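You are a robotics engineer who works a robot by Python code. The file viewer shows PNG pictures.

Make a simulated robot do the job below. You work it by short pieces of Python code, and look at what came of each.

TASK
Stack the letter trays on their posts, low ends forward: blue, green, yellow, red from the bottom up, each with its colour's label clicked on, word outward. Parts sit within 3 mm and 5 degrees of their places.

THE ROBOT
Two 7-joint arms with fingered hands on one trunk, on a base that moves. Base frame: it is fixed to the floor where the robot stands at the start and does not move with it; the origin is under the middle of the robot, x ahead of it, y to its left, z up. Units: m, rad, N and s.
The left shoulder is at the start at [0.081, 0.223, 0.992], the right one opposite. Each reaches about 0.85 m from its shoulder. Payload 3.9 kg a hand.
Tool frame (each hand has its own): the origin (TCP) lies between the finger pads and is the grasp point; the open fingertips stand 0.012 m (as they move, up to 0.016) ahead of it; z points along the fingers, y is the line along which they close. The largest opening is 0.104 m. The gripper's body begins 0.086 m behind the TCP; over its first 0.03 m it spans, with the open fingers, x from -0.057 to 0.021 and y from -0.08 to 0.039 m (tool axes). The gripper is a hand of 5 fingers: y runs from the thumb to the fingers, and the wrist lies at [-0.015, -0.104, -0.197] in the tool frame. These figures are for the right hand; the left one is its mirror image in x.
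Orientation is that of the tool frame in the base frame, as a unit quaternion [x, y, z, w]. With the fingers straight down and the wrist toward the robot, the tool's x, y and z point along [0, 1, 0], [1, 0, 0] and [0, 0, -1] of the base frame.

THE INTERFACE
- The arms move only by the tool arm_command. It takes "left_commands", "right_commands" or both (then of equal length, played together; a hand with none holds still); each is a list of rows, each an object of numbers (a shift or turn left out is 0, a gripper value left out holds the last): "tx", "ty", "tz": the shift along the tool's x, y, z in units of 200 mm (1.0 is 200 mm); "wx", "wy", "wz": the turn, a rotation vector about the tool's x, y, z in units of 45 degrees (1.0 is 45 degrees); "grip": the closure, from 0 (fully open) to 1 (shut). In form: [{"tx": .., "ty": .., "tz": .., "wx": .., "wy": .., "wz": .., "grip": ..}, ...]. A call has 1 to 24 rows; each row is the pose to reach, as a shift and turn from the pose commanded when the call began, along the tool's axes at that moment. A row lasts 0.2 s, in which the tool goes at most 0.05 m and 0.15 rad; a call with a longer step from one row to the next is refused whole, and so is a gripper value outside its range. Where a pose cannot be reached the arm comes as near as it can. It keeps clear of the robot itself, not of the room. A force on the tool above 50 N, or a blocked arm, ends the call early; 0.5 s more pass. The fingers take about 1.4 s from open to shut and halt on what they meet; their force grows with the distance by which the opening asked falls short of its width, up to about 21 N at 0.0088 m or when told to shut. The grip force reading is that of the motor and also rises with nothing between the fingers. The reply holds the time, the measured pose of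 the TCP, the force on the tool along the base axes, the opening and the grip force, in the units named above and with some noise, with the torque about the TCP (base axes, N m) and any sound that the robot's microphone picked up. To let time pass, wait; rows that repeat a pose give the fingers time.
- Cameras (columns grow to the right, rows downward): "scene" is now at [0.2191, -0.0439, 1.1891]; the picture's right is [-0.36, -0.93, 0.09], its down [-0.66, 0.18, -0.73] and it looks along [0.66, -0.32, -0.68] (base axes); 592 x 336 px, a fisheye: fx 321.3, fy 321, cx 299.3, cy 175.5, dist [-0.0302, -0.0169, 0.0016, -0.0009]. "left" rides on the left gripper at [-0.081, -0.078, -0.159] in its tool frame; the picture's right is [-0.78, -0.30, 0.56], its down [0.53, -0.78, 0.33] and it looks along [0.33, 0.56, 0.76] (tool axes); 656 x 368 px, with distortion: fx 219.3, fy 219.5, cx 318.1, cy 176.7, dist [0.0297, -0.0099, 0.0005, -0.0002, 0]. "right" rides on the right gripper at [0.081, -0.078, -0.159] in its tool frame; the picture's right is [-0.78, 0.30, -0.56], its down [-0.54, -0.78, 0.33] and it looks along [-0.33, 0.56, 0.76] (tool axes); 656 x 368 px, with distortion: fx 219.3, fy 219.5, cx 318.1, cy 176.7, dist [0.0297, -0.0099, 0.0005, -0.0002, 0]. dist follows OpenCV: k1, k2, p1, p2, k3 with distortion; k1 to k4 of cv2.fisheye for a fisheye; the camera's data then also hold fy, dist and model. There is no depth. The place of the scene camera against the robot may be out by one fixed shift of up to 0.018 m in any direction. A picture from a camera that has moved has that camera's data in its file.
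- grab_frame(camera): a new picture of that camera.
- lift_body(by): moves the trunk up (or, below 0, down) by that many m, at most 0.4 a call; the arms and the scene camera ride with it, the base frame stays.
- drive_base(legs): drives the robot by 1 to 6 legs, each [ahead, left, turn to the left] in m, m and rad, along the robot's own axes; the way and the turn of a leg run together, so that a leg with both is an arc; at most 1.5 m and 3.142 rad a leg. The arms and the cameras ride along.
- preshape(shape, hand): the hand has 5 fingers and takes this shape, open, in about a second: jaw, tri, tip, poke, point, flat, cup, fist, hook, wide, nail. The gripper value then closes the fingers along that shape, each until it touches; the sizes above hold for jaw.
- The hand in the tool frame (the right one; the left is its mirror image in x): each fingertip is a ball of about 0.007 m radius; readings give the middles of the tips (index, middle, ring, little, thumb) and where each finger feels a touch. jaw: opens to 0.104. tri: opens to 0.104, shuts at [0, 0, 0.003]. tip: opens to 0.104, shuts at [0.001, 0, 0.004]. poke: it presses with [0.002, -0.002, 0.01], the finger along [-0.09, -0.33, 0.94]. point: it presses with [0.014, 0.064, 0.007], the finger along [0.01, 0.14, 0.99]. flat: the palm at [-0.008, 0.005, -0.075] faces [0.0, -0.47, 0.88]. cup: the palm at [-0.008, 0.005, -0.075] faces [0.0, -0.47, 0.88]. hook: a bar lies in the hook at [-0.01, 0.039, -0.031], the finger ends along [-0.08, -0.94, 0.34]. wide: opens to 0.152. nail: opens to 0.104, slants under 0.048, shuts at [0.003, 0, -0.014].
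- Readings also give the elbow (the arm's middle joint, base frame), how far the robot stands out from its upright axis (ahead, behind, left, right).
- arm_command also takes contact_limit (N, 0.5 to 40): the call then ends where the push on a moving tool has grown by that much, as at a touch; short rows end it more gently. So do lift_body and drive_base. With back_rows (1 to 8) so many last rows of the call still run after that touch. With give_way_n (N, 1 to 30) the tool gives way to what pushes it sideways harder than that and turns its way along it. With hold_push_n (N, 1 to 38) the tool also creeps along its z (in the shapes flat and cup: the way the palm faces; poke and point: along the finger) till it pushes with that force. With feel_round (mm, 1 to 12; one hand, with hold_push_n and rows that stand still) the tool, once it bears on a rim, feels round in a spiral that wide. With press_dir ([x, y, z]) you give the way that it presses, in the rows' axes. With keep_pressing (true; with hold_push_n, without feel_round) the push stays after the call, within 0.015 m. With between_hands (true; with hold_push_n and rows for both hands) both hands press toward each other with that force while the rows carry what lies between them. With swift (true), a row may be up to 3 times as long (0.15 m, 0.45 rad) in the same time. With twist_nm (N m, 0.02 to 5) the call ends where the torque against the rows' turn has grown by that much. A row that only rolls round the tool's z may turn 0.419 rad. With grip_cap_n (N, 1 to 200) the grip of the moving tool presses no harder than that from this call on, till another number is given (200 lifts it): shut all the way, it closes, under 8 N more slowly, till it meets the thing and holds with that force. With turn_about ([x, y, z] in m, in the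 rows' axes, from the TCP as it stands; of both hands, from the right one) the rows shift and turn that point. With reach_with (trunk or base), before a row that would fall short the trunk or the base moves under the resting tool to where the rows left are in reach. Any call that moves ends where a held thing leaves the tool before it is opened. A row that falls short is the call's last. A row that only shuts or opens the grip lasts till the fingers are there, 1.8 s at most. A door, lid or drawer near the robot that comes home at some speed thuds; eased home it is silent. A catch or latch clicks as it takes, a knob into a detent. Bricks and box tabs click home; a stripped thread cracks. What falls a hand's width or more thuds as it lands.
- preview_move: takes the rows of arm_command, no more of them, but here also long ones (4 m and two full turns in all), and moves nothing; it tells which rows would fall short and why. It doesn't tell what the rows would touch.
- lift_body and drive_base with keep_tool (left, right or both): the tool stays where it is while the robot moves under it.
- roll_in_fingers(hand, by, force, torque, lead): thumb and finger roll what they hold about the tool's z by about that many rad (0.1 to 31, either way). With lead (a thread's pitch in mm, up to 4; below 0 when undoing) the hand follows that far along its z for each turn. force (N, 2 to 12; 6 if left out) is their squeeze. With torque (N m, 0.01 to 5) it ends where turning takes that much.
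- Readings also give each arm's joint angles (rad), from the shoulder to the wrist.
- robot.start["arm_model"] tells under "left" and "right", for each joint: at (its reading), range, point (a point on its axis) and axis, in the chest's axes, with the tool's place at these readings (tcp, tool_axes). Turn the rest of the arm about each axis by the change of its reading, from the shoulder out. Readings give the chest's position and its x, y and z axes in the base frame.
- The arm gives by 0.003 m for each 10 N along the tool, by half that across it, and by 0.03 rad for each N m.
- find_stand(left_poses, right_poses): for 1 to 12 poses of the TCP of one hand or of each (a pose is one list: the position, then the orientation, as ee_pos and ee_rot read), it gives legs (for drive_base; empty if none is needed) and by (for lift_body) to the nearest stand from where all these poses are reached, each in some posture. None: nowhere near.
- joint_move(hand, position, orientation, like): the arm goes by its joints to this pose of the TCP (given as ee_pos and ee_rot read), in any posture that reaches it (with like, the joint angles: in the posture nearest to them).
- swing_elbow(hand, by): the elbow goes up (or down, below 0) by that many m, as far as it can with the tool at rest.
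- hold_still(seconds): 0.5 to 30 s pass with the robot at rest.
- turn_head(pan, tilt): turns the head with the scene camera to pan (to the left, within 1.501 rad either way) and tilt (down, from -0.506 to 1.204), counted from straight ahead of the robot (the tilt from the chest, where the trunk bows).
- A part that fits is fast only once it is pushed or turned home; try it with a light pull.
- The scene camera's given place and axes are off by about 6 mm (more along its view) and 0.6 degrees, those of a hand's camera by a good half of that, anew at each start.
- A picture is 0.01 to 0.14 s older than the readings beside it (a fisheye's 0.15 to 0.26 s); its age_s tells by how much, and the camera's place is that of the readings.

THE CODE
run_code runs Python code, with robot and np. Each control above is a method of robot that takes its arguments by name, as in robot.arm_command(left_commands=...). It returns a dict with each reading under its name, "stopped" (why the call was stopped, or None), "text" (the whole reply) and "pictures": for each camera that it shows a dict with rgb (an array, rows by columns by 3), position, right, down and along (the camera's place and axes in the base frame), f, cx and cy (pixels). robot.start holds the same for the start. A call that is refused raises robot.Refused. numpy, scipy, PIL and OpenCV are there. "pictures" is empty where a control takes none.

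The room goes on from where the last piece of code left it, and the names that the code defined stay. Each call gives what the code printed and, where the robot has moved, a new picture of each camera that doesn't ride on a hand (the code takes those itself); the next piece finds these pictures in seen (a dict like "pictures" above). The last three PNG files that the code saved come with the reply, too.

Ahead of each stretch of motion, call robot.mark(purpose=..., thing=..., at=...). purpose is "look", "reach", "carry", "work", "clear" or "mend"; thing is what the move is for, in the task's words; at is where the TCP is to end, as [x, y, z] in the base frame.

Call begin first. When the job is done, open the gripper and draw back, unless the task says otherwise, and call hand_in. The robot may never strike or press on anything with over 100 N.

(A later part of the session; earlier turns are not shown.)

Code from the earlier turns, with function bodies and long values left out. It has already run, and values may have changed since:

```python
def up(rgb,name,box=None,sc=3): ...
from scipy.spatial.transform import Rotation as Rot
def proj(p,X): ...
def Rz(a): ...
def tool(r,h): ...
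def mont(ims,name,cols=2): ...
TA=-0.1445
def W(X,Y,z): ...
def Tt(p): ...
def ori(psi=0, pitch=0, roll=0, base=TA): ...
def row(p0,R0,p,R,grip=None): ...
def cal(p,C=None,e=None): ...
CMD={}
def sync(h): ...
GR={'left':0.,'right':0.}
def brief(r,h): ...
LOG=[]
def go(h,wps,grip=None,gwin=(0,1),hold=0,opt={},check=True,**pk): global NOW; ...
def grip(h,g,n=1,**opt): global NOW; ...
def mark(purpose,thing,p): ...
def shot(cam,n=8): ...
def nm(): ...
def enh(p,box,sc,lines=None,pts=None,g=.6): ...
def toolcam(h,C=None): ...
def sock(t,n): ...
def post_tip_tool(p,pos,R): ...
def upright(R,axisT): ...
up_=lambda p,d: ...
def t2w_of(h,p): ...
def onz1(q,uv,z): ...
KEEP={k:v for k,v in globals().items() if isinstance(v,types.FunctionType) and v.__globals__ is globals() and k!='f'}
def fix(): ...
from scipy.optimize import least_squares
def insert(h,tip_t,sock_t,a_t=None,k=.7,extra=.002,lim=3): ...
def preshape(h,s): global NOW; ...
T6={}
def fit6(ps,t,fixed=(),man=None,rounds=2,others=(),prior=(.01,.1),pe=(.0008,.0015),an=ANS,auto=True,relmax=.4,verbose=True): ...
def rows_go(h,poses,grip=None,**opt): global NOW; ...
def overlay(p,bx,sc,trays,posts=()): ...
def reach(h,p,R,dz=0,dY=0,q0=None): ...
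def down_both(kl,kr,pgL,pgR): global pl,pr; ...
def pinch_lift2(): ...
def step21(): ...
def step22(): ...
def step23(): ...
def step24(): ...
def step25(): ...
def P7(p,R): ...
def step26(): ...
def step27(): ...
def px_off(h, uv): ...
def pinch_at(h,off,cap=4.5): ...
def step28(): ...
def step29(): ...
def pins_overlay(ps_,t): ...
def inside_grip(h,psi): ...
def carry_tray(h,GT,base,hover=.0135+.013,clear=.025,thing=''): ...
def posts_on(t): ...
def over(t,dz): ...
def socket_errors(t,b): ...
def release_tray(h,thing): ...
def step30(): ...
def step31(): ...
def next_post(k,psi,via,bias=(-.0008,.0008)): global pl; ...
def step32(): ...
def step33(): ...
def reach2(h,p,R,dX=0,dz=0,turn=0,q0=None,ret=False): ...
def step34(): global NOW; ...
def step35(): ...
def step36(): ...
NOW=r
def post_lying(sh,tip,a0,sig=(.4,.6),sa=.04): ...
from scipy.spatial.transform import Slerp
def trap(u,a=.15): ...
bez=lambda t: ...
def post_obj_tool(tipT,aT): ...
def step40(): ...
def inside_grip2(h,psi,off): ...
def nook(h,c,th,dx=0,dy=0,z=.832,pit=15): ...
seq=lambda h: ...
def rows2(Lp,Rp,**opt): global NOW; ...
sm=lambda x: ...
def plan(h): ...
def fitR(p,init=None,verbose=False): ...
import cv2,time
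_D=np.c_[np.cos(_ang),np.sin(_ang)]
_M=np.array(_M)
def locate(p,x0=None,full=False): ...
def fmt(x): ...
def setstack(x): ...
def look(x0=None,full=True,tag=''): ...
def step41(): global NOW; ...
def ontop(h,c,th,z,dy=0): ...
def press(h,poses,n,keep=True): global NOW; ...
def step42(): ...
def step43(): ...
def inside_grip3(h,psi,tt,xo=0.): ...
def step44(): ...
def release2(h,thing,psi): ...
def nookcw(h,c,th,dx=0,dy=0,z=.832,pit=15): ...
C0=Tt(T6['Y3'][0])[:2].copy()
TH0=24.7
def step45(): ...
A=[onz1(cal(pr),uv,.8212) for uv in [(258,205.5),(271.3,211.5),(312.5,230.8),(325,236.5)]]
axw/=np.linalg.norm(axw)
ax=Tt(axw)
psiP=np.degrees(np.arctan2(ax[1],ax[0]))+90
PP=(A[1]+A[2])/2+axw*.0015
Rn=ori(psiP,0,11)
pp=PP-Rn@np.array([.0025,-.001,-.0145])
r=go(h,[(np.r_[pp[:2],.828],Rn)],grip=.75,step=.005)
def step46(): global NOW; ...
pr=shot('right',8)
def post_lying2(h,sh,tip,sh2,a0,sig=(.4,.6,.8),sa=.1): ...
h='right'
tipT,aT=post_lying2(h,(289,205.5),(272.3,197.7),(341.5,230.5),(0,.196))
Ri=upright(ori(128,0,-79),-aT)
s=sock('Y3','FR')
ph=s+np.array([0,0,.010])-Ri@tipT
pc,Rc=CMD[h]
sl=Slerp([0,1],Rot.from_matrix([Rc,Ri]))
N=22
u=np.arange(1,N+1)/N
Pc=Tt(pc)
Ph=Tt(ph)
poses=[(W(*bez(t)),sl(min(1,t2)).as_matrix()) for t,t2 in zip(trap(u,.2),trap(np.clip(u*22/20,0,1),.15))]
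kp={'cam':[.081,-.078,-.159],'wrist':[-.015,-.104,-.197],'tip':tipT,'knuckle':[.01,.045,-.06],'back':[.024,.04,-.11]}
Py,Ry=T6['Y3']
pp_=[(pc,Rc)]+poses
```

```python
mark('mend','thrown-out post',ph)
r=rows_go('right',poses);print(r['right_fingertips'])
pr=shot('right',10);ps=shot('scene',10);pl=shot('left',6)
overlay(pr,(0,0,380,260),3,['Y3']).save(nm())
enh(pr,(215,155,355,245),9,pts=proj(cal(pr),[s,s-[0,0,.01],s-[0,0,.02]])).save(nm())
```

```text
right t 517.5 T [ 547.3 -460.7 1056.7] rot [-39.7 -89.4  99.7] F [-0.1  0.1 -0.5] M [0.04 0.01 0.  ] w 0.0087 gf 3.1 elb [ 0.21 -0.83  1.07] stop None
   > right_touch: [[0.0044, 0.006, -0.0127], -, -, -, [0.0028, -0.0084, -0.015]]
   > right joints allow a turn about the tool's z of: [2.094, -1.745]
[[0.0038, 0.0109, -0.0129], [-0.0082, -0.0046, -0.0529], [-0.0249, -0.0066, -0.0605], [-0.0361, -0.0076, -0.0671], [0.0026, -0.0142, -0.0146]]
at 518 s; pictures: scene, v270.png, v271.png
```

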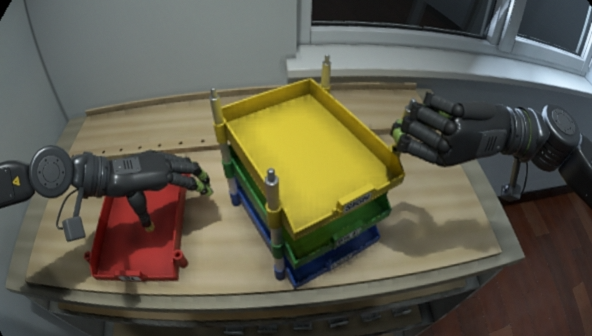

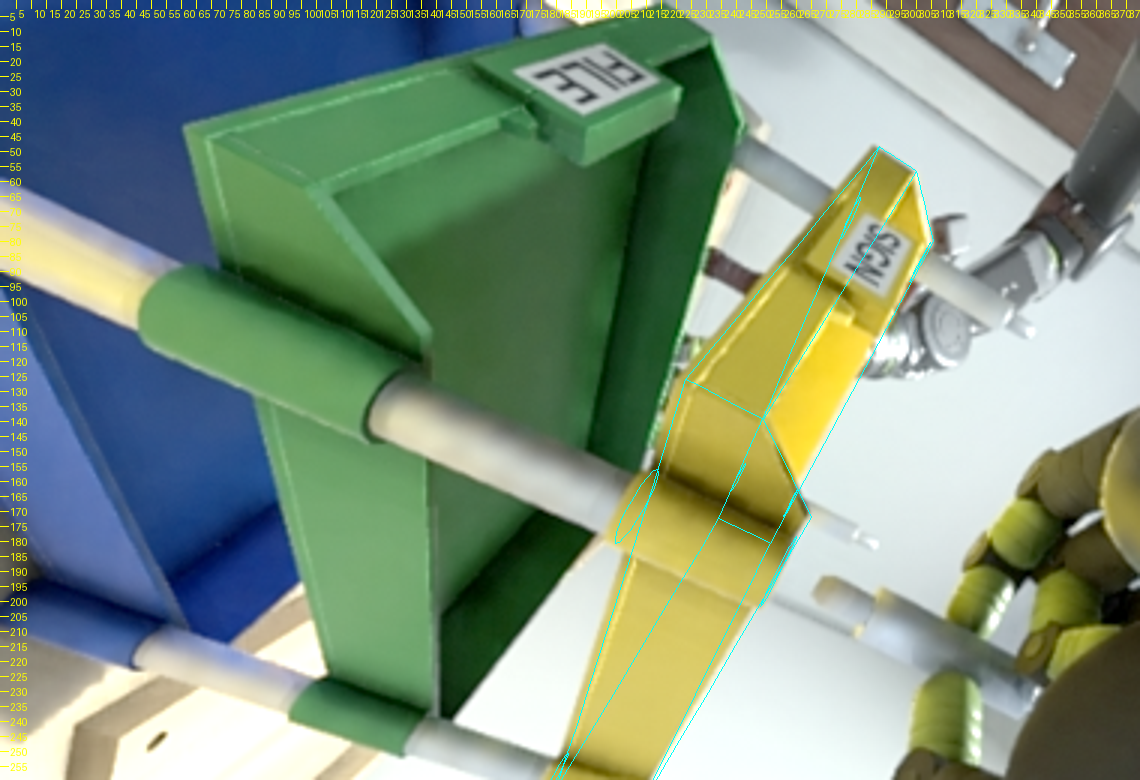

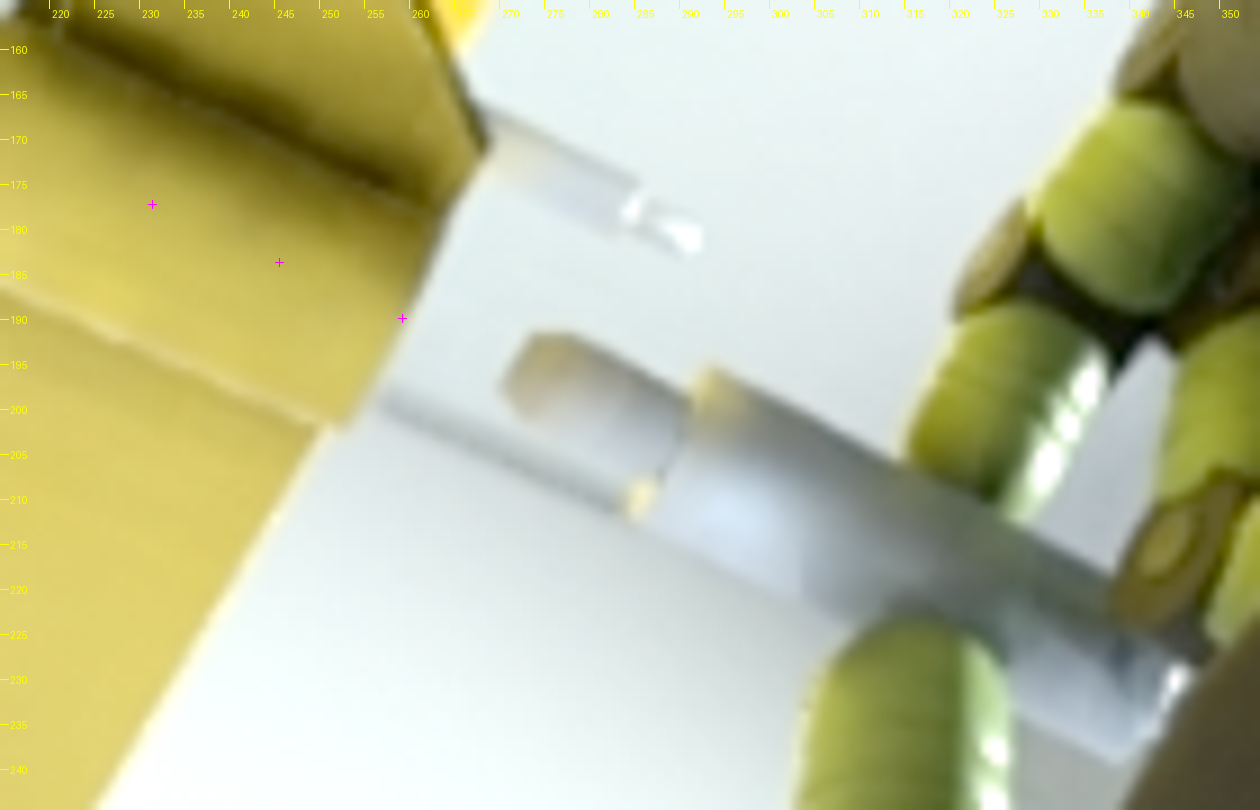

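```python
tipT2,aT2=post_lying2('right',(289,203.8),(272.5,195.2),(341.5,231),(-.02,.15))
t2w,M=t2w_of('right',pr);tw=t2w(tipT2);print('tip',Tt(tw)*1000,'sock',Tt(s)*1000,'lean',np.degrees(Tt(M@aT2)))
ims=[]
for p_ in (ps,pl):
    uv=proj(cal(p_),[s,tw,t2w(tipT2-aT2*.0135)]);print(uv);u0,v0=uv[0].astype(int)
    if 25<u0<p_['rgb'].shape[1]-25 and 25<v0<300: ims.append(enh(p_,(u0-25,v0-25,u0+25,v0+25),13,pts=uv,g=.7))
mont(ims,nm(),2)
```

```text
shoulder [ 28.4  -2.1 -10.2] tip [41.8 -2.3 -8.5] axis [ 0.991 -0.015  0.131] pinch to shoulder 25.1 res [ 0.2 -0.2 -0.3 -0.1  0.5 -0.2  0.1  0.8 -0.5  0.1 -0.4]
tip [ 536.6205 -468.3053 1017.0544] sock [ 537.2062 -468.1139 1007.4   ] lean [ -1.7394   1.7896 -57.2414]
[[395.6589 148.2421]
 [397.5141 143.3273]
 [399.9771 135.5629]]
[[322.6045 -72.3951]
 [318.1566 -82.5265]
 [310.8283 -96.396 ]]
at 518 s; pictures: v272.png
```

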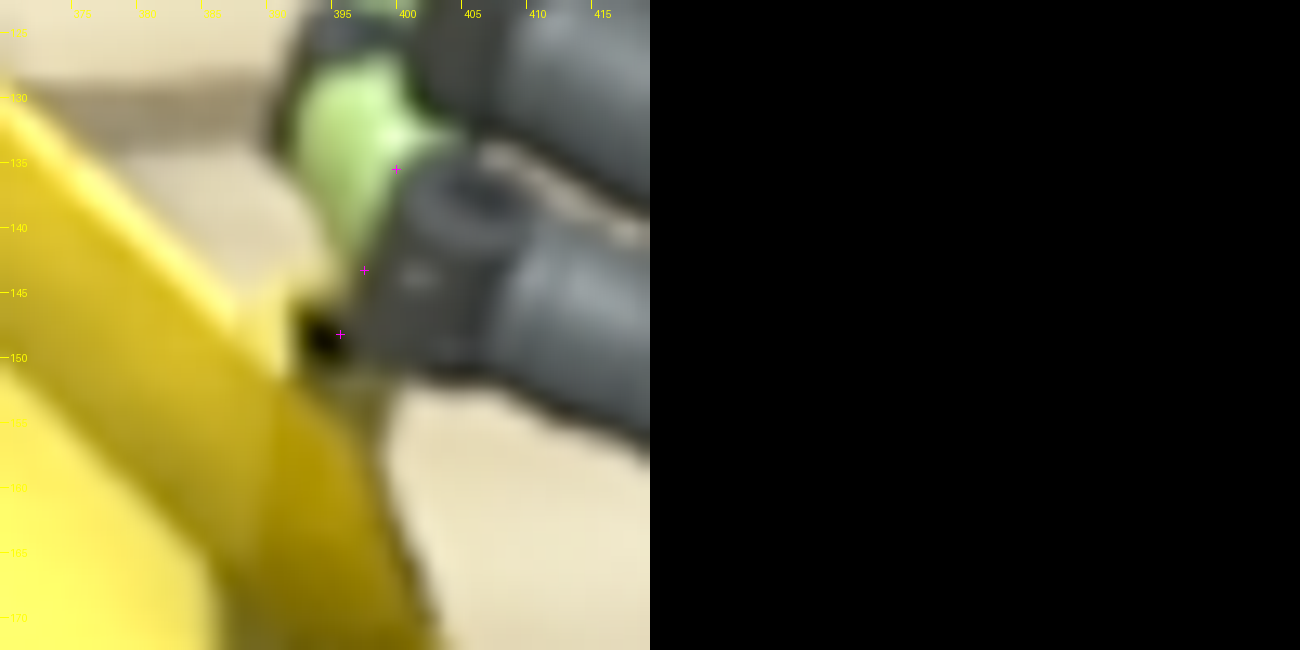

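```python
s_t=post_tip_tool(pr,s,np.eye(3))[0]
mark('mend','thrown-out post',up_(CMD['right'][0],-.024))
r=insert('right',tipT2,s_t,aT2,k=.7,extra=.003,lim=2.5)
pr=shot('right',8);enh(pr,(215,155,355,245),9).save(nm())
```

```text
right t 519.6 T [ 546.8 -458.8 1032.3] rot [-41.7 -89.1 101. ] F [ 0.5  0.4 -0.6] M [-0.02 -0.    0.02] w 0.0087 gf 3.4 elb [ 0.21 -0.83  1.05] stop stopped in row 7 (right hand): the force on the tool changed by as much as was asked; the commanded pose now lies on the row's line, as far along as the tool got
   > right_touch: [[0.0043, 0.0046, -0.0136], -, -, -, [0.003, -0.0079, -0.0153]]
   > right joints allow a turn about the tool's z of: [2.269, -1.571]
   > stopped in row 7 (right hand): the force on the tool changed by as much as was asked; the commanded pose now lies on the row's line, as far along as the tool got
sank below socket top by 15.4 mm [[0.0043, 0.0046, -0.0136], None, None, None, [0.003, -0.0079, -0.0153]]
at 520 s; pictures: scene, v273.png
```

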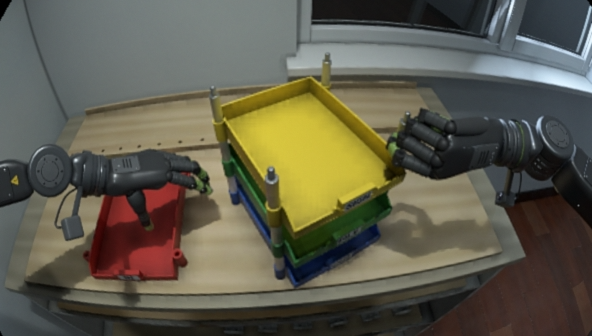

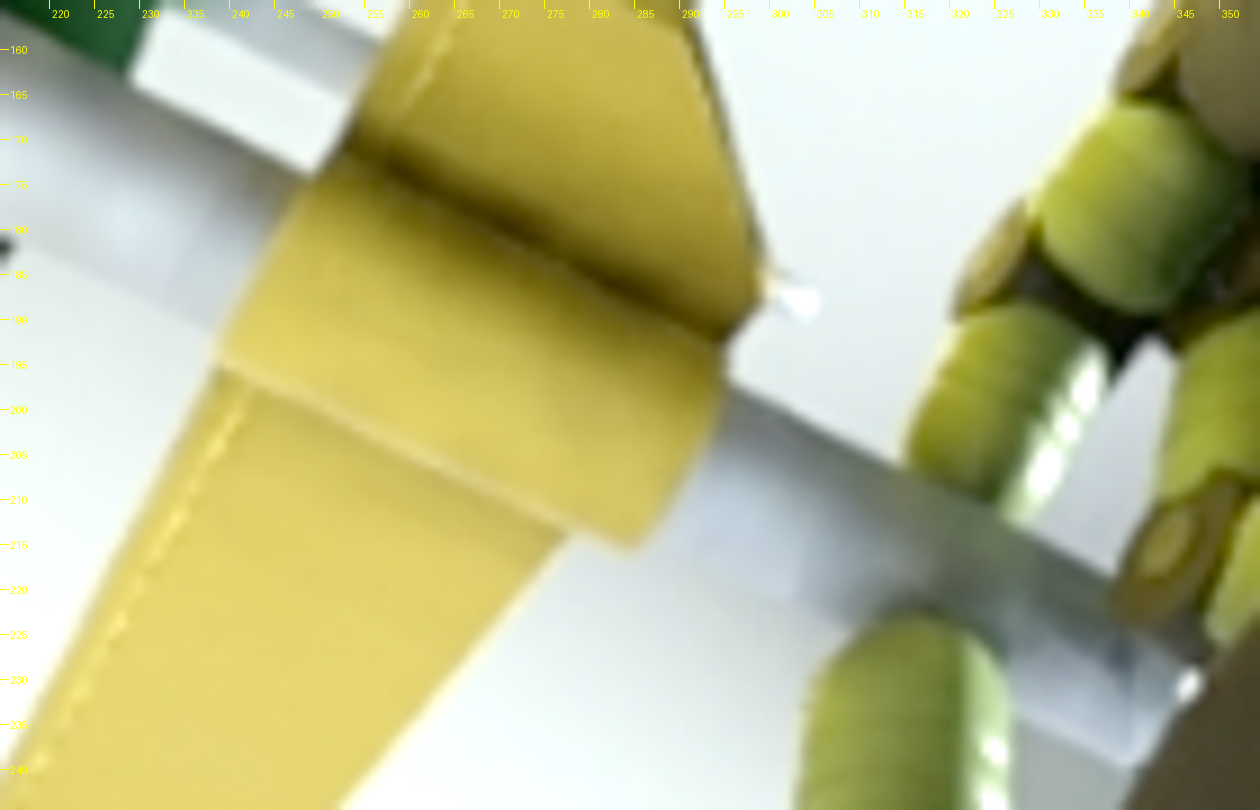

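```python
def step47():
    h='right';sync(h);pc,Rc=CMD[h];zt=Rc[:,2]
    mark('clear','post in the yellow tray',pc-zt*.045)
    r=grip(h,.70,1);sync(h);pc,Rc=CMD[h]
    hr=nookcw(h,C0,TH0,.012,.045,.885);sl=Slerp([0,1],Rot.from_matrix([Rc,hr[1]]));print(Tt(hr[0]))
    wps=[(pc-zt*.047,Rc),(W(.545,-.56,1.02),sl(.35).as_matrix()),(W(.59,-.575,.93),sl(.85).as_matrix()),hr]
    mark('mend','tray stack, turned on the table',nookcw(h,C0,TH0)[0])
    r=go(h,wps,step=.03,opt=dict(grip_cap_n=200))
    if r['stopped']: return
    preshape('right','point');preshape('left','point')
step47()
pl=shot('left',4);pr=shot('right',4);ps=shot('scene',4)
fit6([ps],'Y3',fixed=(),others=posts_on('Y3'),rounds=2)
up(pl['rgb'],nm(),sc=2);up(pr['rgb'],nm(),sc=2)
```

```text
right t 521.3 T [ 546.8 -458.8 1032.5] rot [-41.7 -89.1 100.8] F [-0.3 -0.7 -0.4] M [-0.01  0.01  0.  ] w 0.0308 gf 0.0 elb [ 0.21 -0.83  1.05] stop None
   > left_mean force: [-0.02, 0.27, -0.08]
   > right_mean force: [-0.01, 0.04, -0.04]
   > right joints allow a turn about the tool's z of: [2.269, -1.571]
   tips [[0.0019, 0.0234, -0.0129], [-0.0094, -0.0039, -0.0481], [-0.0252, -0.0068, -0.0563], [-0.0357, -0.0081, -0.0621], [0.0022, -0.0237, -0.015]]
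[ 0.62   -0.5465  0.8686]
right t 525.9 T [ 618.5 -545.   868. ] rot [ 15.1  -9.5 114.2] F [ 0.1 -0.7 -0.5] M [ 0.02 -0.01 -0.03] w 0.0308 gf 0.0 elb [ 0.39 -0.71  1.  ] stop None
   > right joints allow a turn about the tool's z of: [4.538, -1.222]
right t 527.5 T [ 618.7 -544.9  868.3] rot [ 14.9  -9.5 114.1] F [ 0.6 -0.1  0.3] M [0.02 0.02 0.  ] w 0.0 gf 0.0 elb [ 0.39 -0.71  1.  ] stop None
[[0.0141, 0.0669, -0.0015], [-0.009, -0.0078, -0.0544], [-0.0244, -0.0101, -0.0575], [-0.0363, -0.0105, -0.0611], [0.0191, 0.0317, -0.0254]]
left t 529.1 T [ 558.5 -140.7  882. ] rot [ -8.4 -13.1 -65.1] F [-0.1 -0.9  0.3] M [-0.   -0.04 -0.03] w 0.0 gf 0.1 elb [0.33 0.22 1.16] stop None
[[-0.0137, 0.0655, -0.0008], [0.0103, -0.0076, -0.0518], [0.025, -0.0102, -0.0594], [0.0389, -0.0098, -0.0614], [-0.0192, 0.0333, -0.0266]]
Y3 pos [ 575.5 -351.8  976.2] rpy [-1.37  1.5  26.92] sd [2.4 2.9 3.3] [4.66 5.49 4.23] rms 0.17
  scene ['Y3:BL', 'Y3:frb'] [-0.  0.  0. -0. -0.  0.]
at 531 s; pictures: scene, v274.png, v275.png
```

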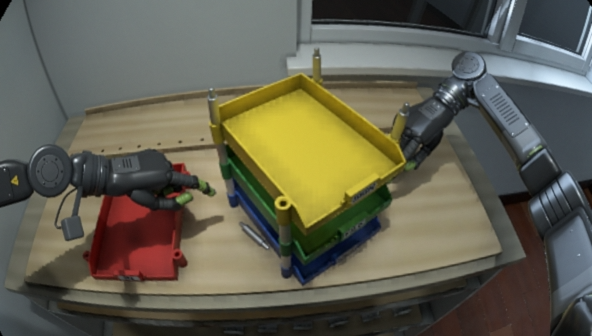

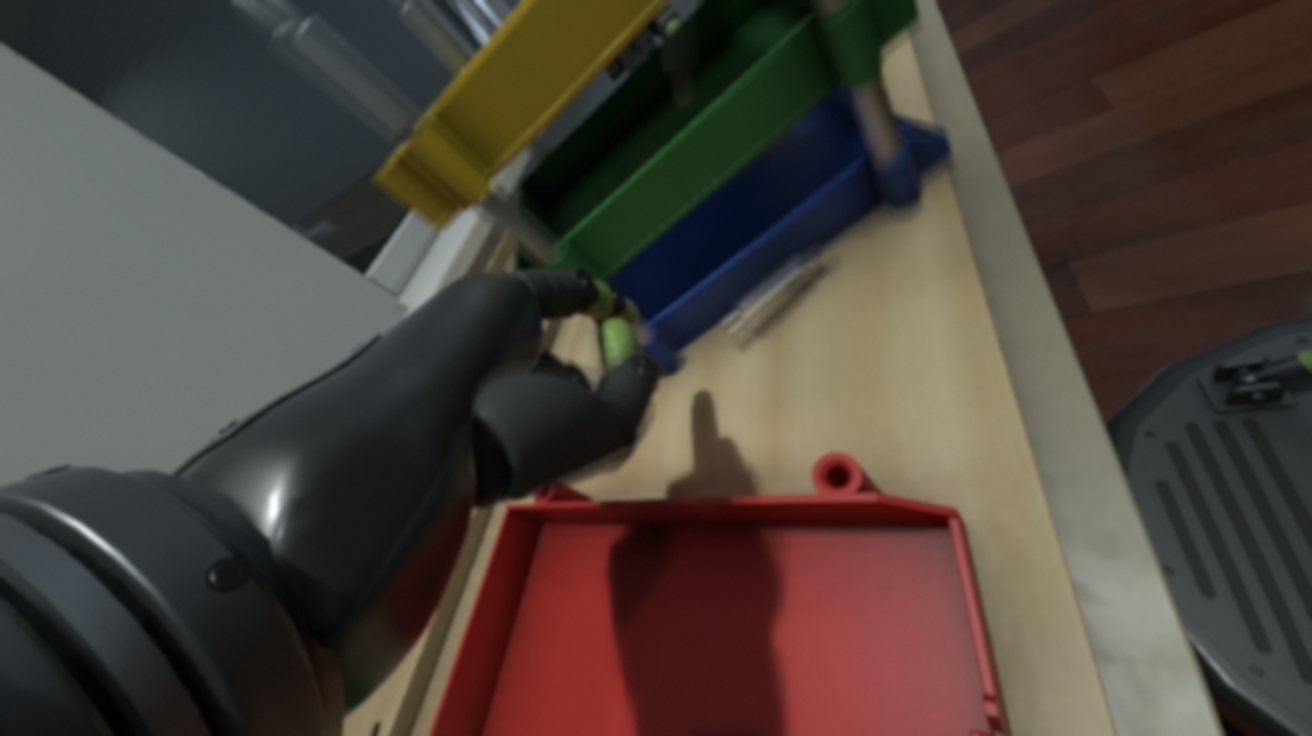

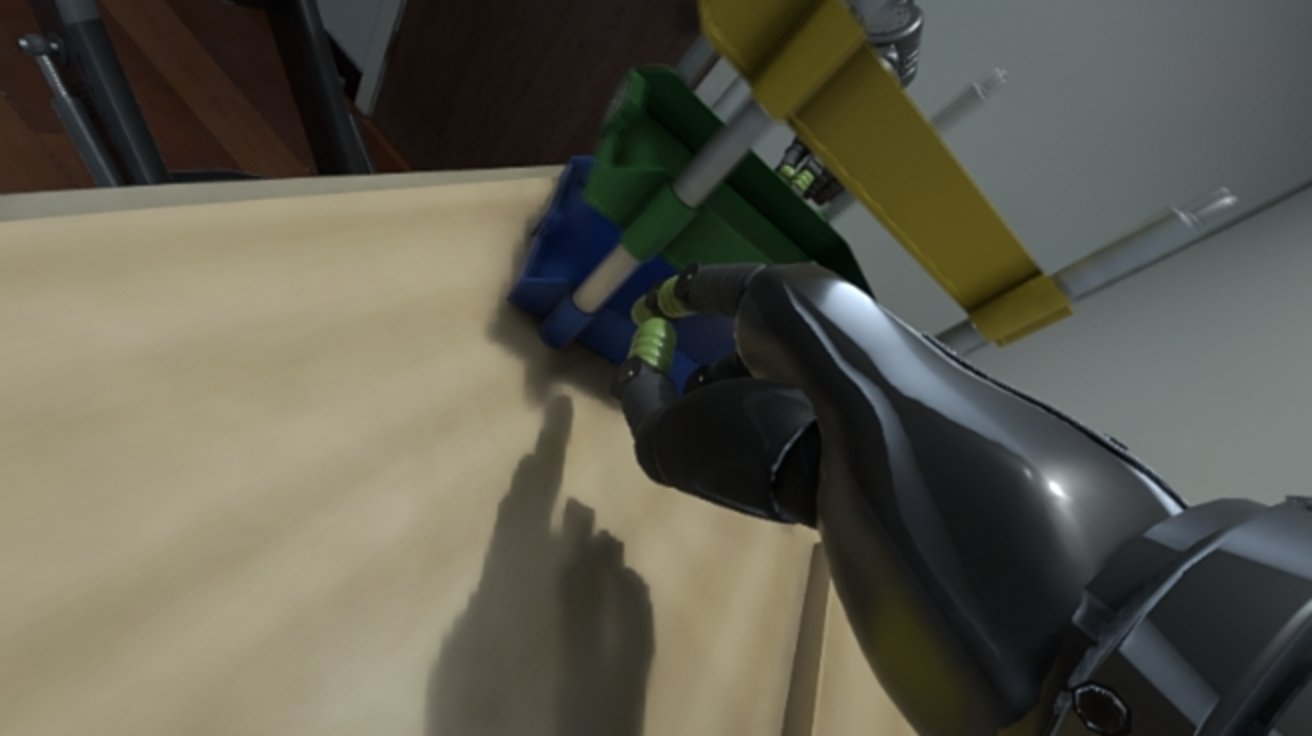

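```python
mark('mend','tray stack, shaking',tool(NOW,'right')[0])
preshape('right','jaw');preshape('left','jaw')
for k in ('text',): print([l for l in NOW[k].split('\n') if 'heard' in l])
F=[shot('scene',1) for i in range(3)]
print([float(np.abs(a['rgb'][40:290,200:430].astype(float)-b['rgb'][40:290,200:430]).mean().round(2)) for a,b in zip(F,F[1:])])
```

```text
right t 531.9 T [ 618.6 -544.9  868.2] rot [ 15.   -9.4 114.2] F [ 1.  -0.8 -0.4] M [ 0.04  0.01 -0.01] w 0.0953 gf 0.0 elb [ 0.39 -0.71  1.  ] stop None
[[0.0056, 0.0556, 0.004], [-0.011, 0.0559, 0.0037], [-0.0275, 0.05, 0.0023], [-0.0436, 0.048, -0.014], [0.0017, -0.0545, 0.0036]]
left t 532.9 T [ 558.6 -140.8  882. ] rot [ -8.4 -13.1 -65.1] F [ 0.2  0.9 -0.7] M [-0.03 -0.02  0.01] w 0.0963 gf 0.0 elb [0.33 0.22 1.16] stop None
[[-0.0064, 0.0587, 0.0036], [0.0104, 0.0549, 0.0049], [0.0267, 0.0554, 0.0019], [0.0443, 0.0488, -0.015], [-0.0012, -0.055, 0.004]]
[]
[6.43, 5.59]
at 533 s; pictures: scene
```

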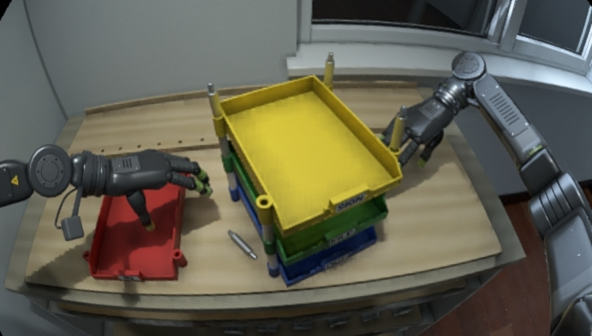

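```python
def locateY(p,x0=None,full=False,show=False):
    a=p['rgb'].astype(np.float32);m=((a[...,2]<.42*a[...,0])&(a[...,1]>.68*a[...,0])&(a[...,1]<1.02*a[...,0])&(a[...,0]>55)).astype(np.uint8);m[:, :150]=0;m[:,470:]=0;m[270:]=0
    m=cv2.morphologyEx(m,cv2.MORPH_OPEN,np.ones((2,2),np.uint8))
    n,lab,st,_=cv2.connectedComponentsWithStats(m);k=1+np.argmax(st[1:,4]);ys,xs=np.nonzero(lab==k)
    if show: up(np.where((lab==k)[...,None],p['rgb'],p['rgb']//3).astype(np.uint8),nm(),sc=2)
    hull=cv2.convexHull(np.c_[xs,ys].astype(np.int32))[:,0,:].astype(float)-.5;sup=(hull@_D.T).max(0)+.5
    q=cal(p)
    def pose(x): return W(x[0],x[1],.9743+(x[3] if full else 0)),Rz(TA+x[2])@(Rot.from_rotvec([x[4],x[5],0]).as_matrix() if full else np.eye(3))
    def rs(x):
        P,R=pose(x);return np.r_[(proj(q,P+_M@R.T)@_D.T).max(0)-sup,(np.array(x[3:])/[.004,.03,.03] if full else [])]
    xi=[.575,-.35,.35] if x0 is None else list(x0[:3])
    s=least_squares(rs,xi+([0,0,0] if full else []),loss='soft_l1',x_scale=.01,max_nfev=25)
    return s.x,s.cost
KEEP['locateY']=locateY
for p_ in F: x,c=locateY(p_,show=p_ is F[-1]);print(fmt(x),round(c,1),fmt(locateY(p_,x,True)[0]))
```

```text
(584.5 -351.2) yaw 26.7 46.4 (581.2 -350.5) yaw 25.1 dz 4.9 tilt -3.5 3.2
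(583.4 -351.6) yaw 22.8 12.2 (582.3 -351.3) yaw 23.0 dz -0.6 tilt 1.4 0.8
(580.4 -349.3) yaw 22.5 20.1 (580.8 -348.9) yaw 21.9 dz -0.7 tilt 0.3 1.9
at 533 s; pictures: v276.png
```

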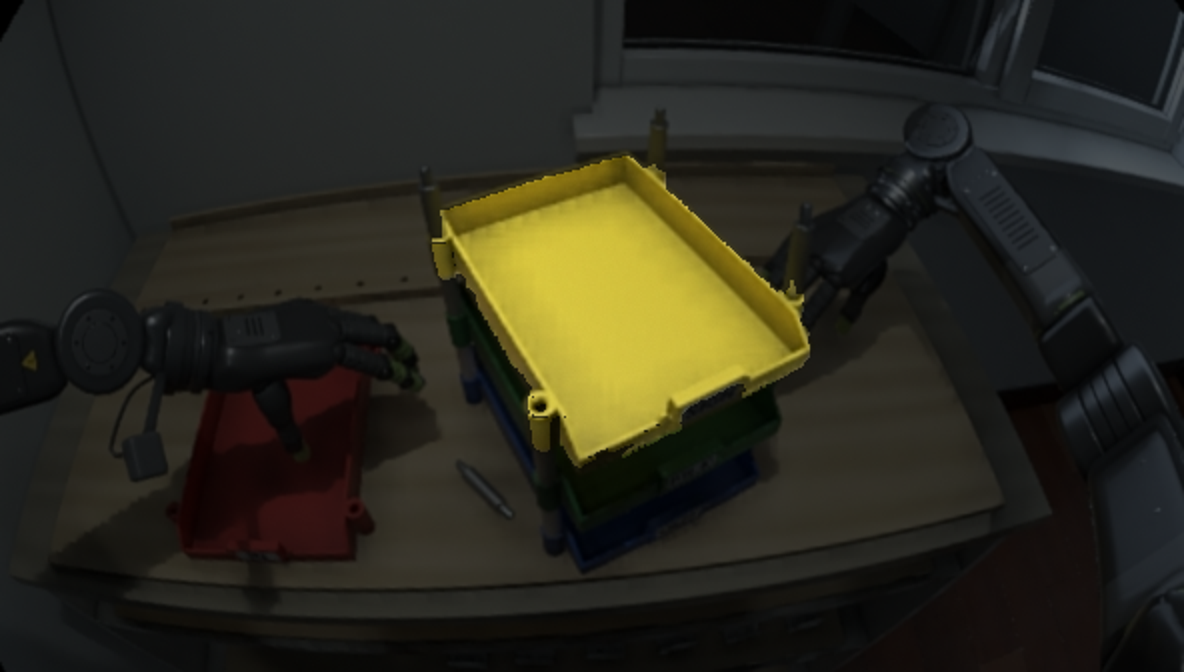

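```python
def step48():
    global NOW,F
    F=[shot('scene',1) for i in range(2)]
    d=float(np.abs(F[0]['rgb'][40:290,200:430].astype(float)-F[1]['rgb'][40:290,200:430]).mean());print('diff',d)
    x,c=locateY(F[1]);print(fmt(x),c)
    if d<2.6: return
    th=np.degrees(x[2]);n=np.array([np.sin(x[2]),-np.cos(x[2])]);c=x[:2]-.005*np.array([np.cos(x[2]),np.sin(x[2])]);R=ori(np.clip(80+th,80,110))
    P=lambda s,z:W(*(c+n*s),z)
    mark('mend','tray stack, shaking',P(0,.99))
    r=go('right',[(P(.215,.94),ori(105,8)),(P(.20,1.085),R),(P(.02,1.09),R),(P(0,1.05),R),(P(0,.996),R)],grip=.35,gwin=(0,.5),step=.047,check=False,blend=.035)
    if r['stopped']: return
    press('right',[CMD['right']]*9,16)
    F=[shot('scene',1) for i in range(3)]
    print([float(np.abs(a['rgb'][40:290,200:430].astype(float)-b['rgb'][40:290,200:430]).mean().round(2)) for a,b in zip(F,F[1:])])
step48()
```

```text
diff 0.8648
(578.5 -347.3) yaw 21.2 39.80737740235526
at 535 s; pictures: none, as the robot has not moved
```

```python
ps=shot('scene',16);pl=shot('left',12);pr=shot('right',12)
T6['Y3']=(W(.5785,-.3473,.9743),Rz(TA+np.radians(21.2)))
fit6([ps,pl,pr],'Y3',fixed=(),others=[o for o,n in zip(posts_on('Y3'),('BL','BR','FL','FR')) if n!='FL'],rounds=3)
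enh(ps,(195,40,420,295),5,g=.7).save(nm());enh(pl,(100,0,500,230),3).save(nm());enh(pr,(230,0,640,200),3).save(nm())
```

```text
Y3 pos [ 580.2 -345.5  973.3] rpy [-0.06 -0.12 20.7 ] sd [0.9 0.8 0.8] [0.16 0.29 0.17] rms 0.83
  scene ['Y3:BL', 'Y3:BR', 'Y3:FL', 'Y3:brt', 'Y3:frb'] [ 0.1 -0.2  0.5  0.   0.6  0.3]
  left ['Y3:BL', 'Y3:BR', 'Y3:blt', 'Y3:brt'] [-0.2 -0.2 -0.3 -0.1 -0.8 -0.3]
  right ['Y3:BR', 'Y3:brt'] [-0.3 -0.2  0.2  0.1 -0.2 -0.2]
at 542 s; pictures: v277.png, v278.png, v279.png
```

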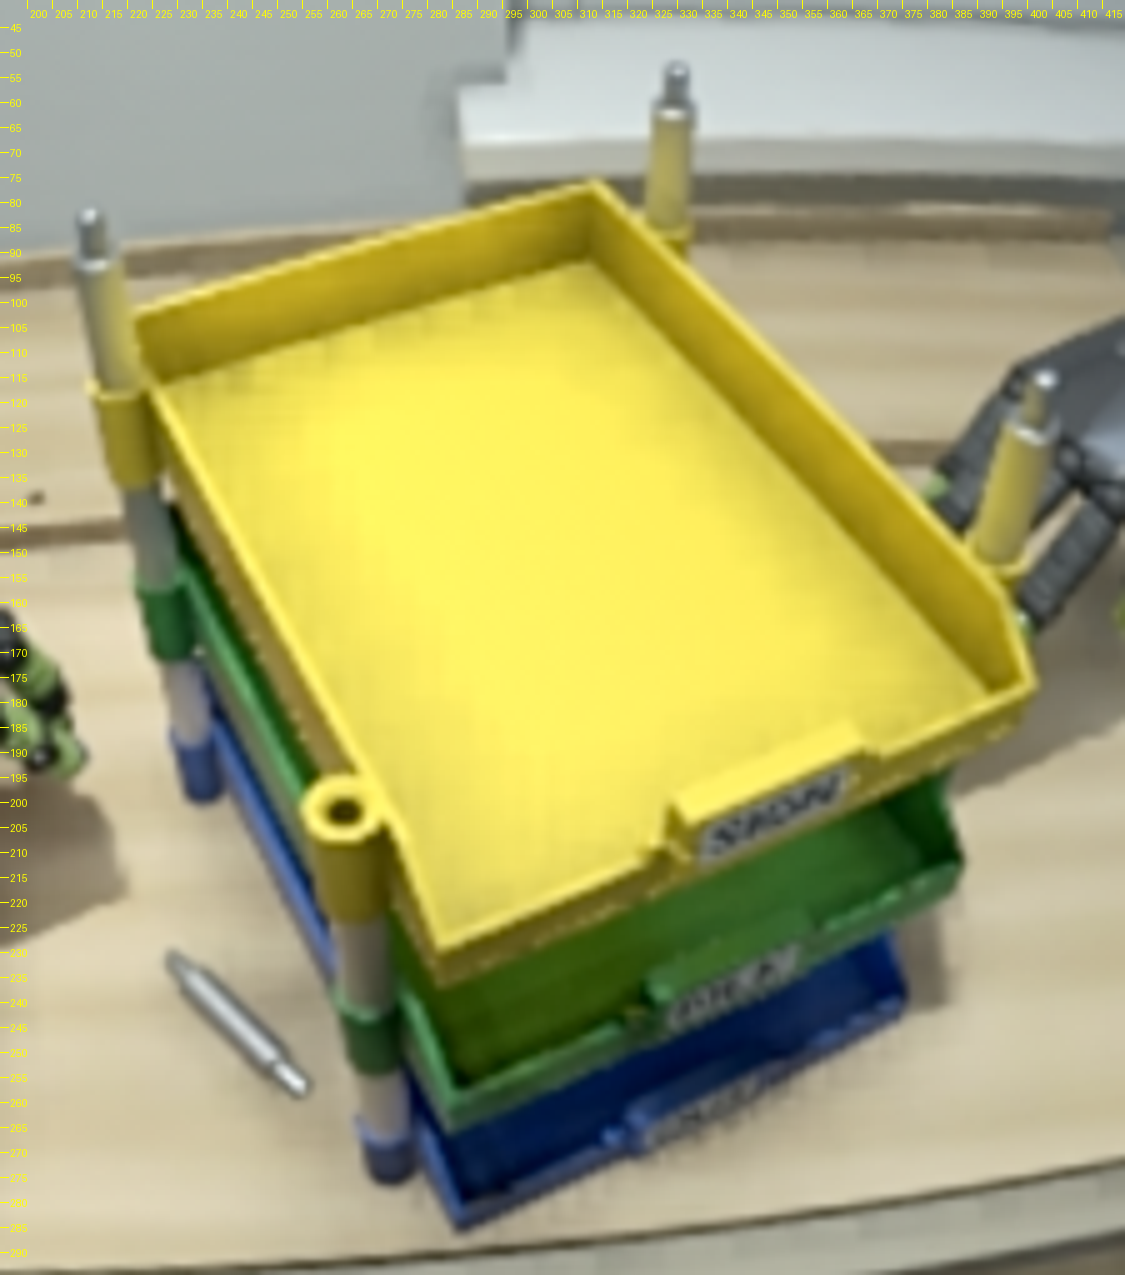

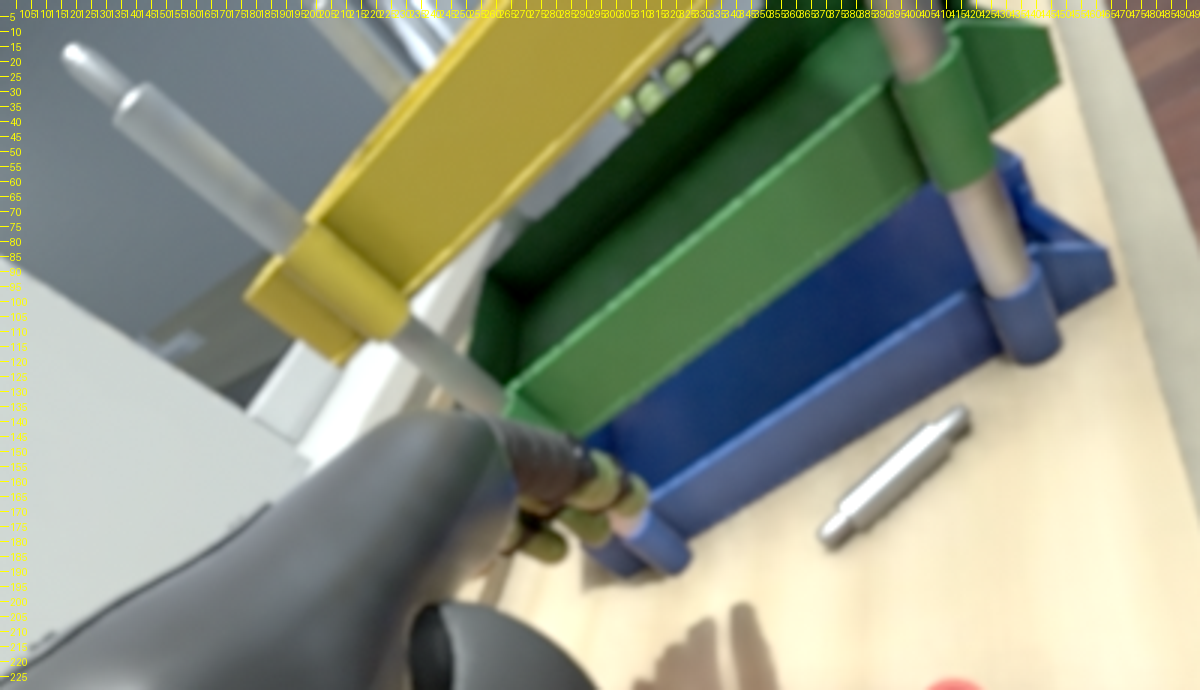

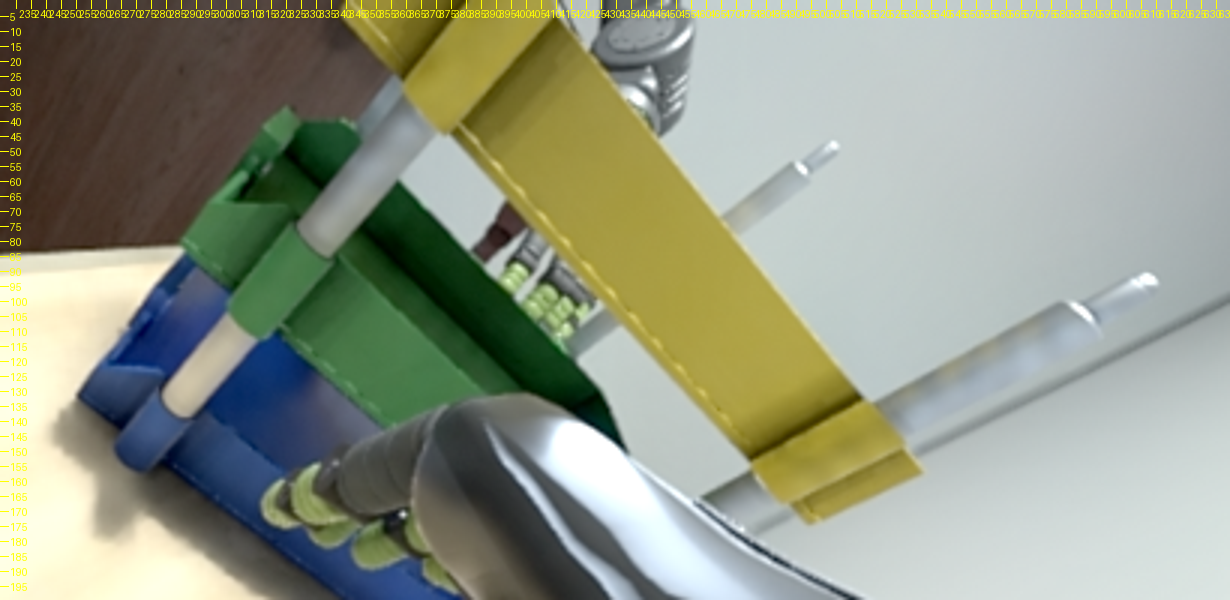

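```python
pl2=shot('left',4);pr2=shot('right',4);ps2=shot('scene',4)
def dimg(a,b): 
    d=np.abs(a['f32']/a['f32'].mean()-b['f32']/b['f32'].mean()).mean(2)*600;return np.repeat(np.clip(d,0,255).astype(np.uint8)[...,None],3,2)
up(np.vstack([dimg(pl,pl2),dimg(pr,pr2),np.pad(dimg(ps,ps2),((0,0),(0,64),(0,0)))]),nm(),sc=1)
enh(pl2,(380,120,470,195),12).save(nm())
```

```text
at 546 s; pictures: v280.png, v281.png
```

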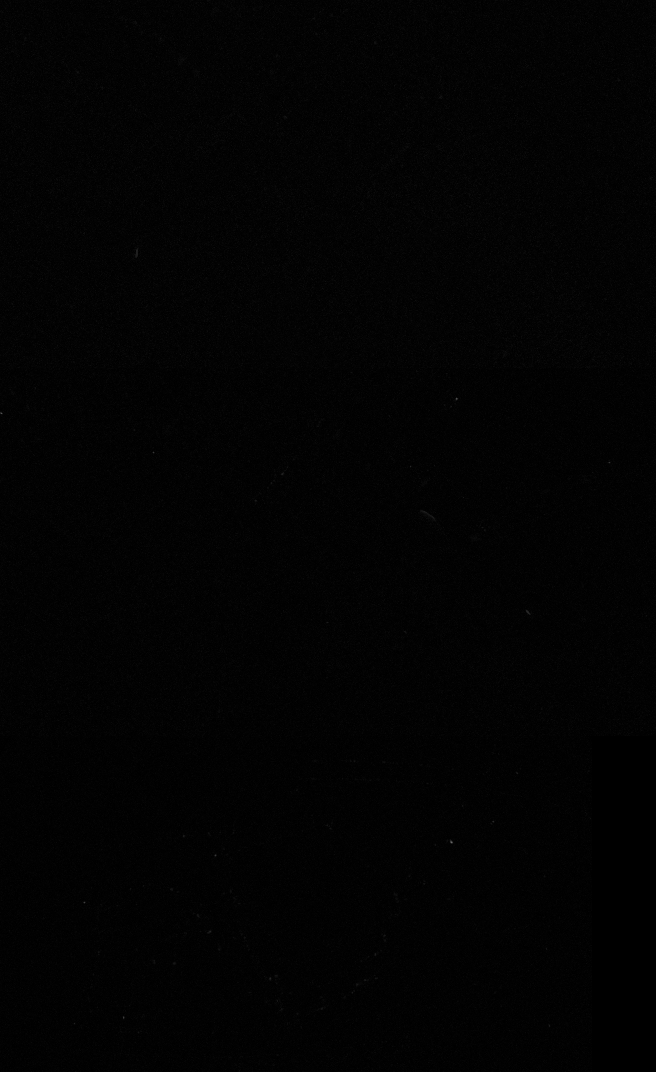

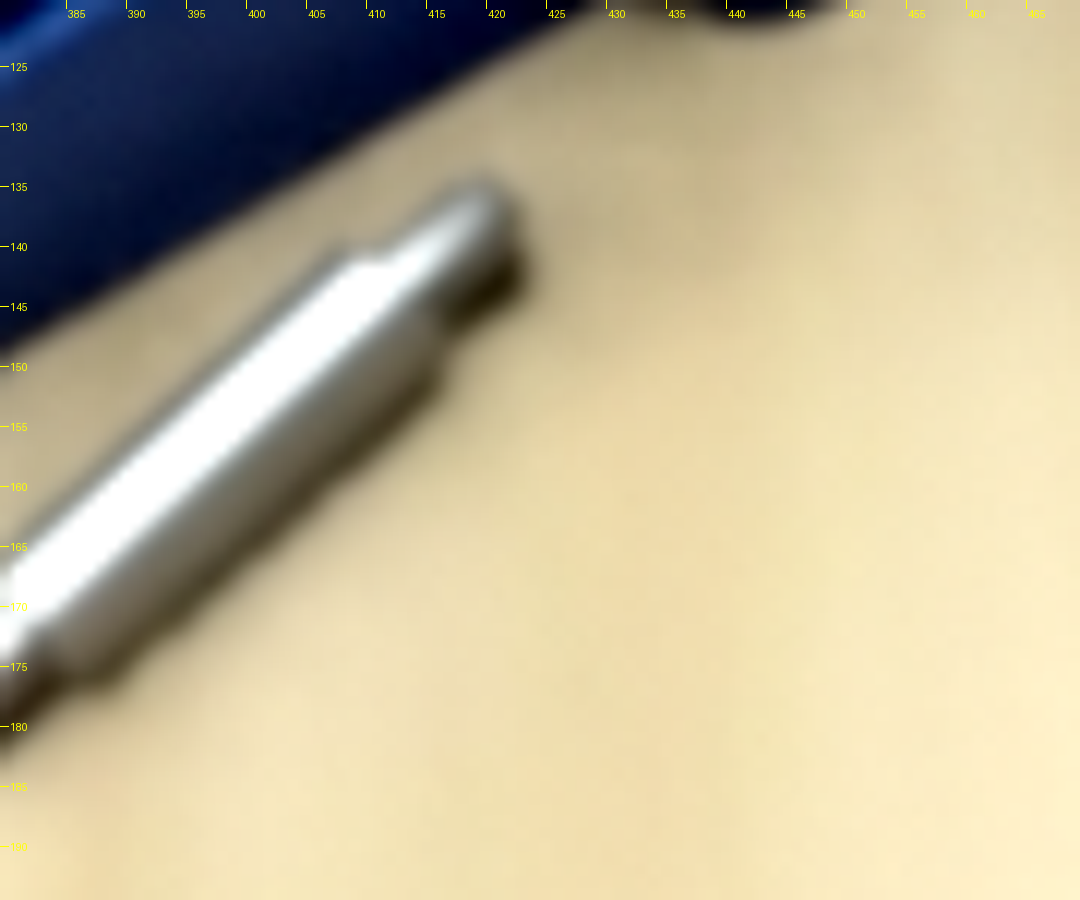

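```python
def stdmap(cam,n=6):
    A=np.array([shot(cam,1)['rgb'].astype(np.float32).mean(2) for i in range(n)]);A/=A.mean((1,2),keepdims=True)/A.mean()
    return A.std(0),A.mean(0)
sr,mr=stdmap('right');sl_,ml=stdmap('left')
def viz(s,m): 
    im=np.repeat((m*.5)[...,None],3,2);im[...,0]=np.clip(im[...,0]+np.clip(s-1.5,0,None)*50,0,255);return im.astype(np.uint8)
up(viz(sr,mr),nm(),sc=2);up(viz(sl_,ml),nm(),sc=2);print(np.percentile(sr,[50,99,99.9,100]),np.percentile(sl_,[50,99,99.9,100]))
```

```text
[ 0.6559  1.2993  2.6819 31.4776] [0.6481 1.2694 1.7796 8.1057]
at 549 s; pictures: v282.png, v283.png
```

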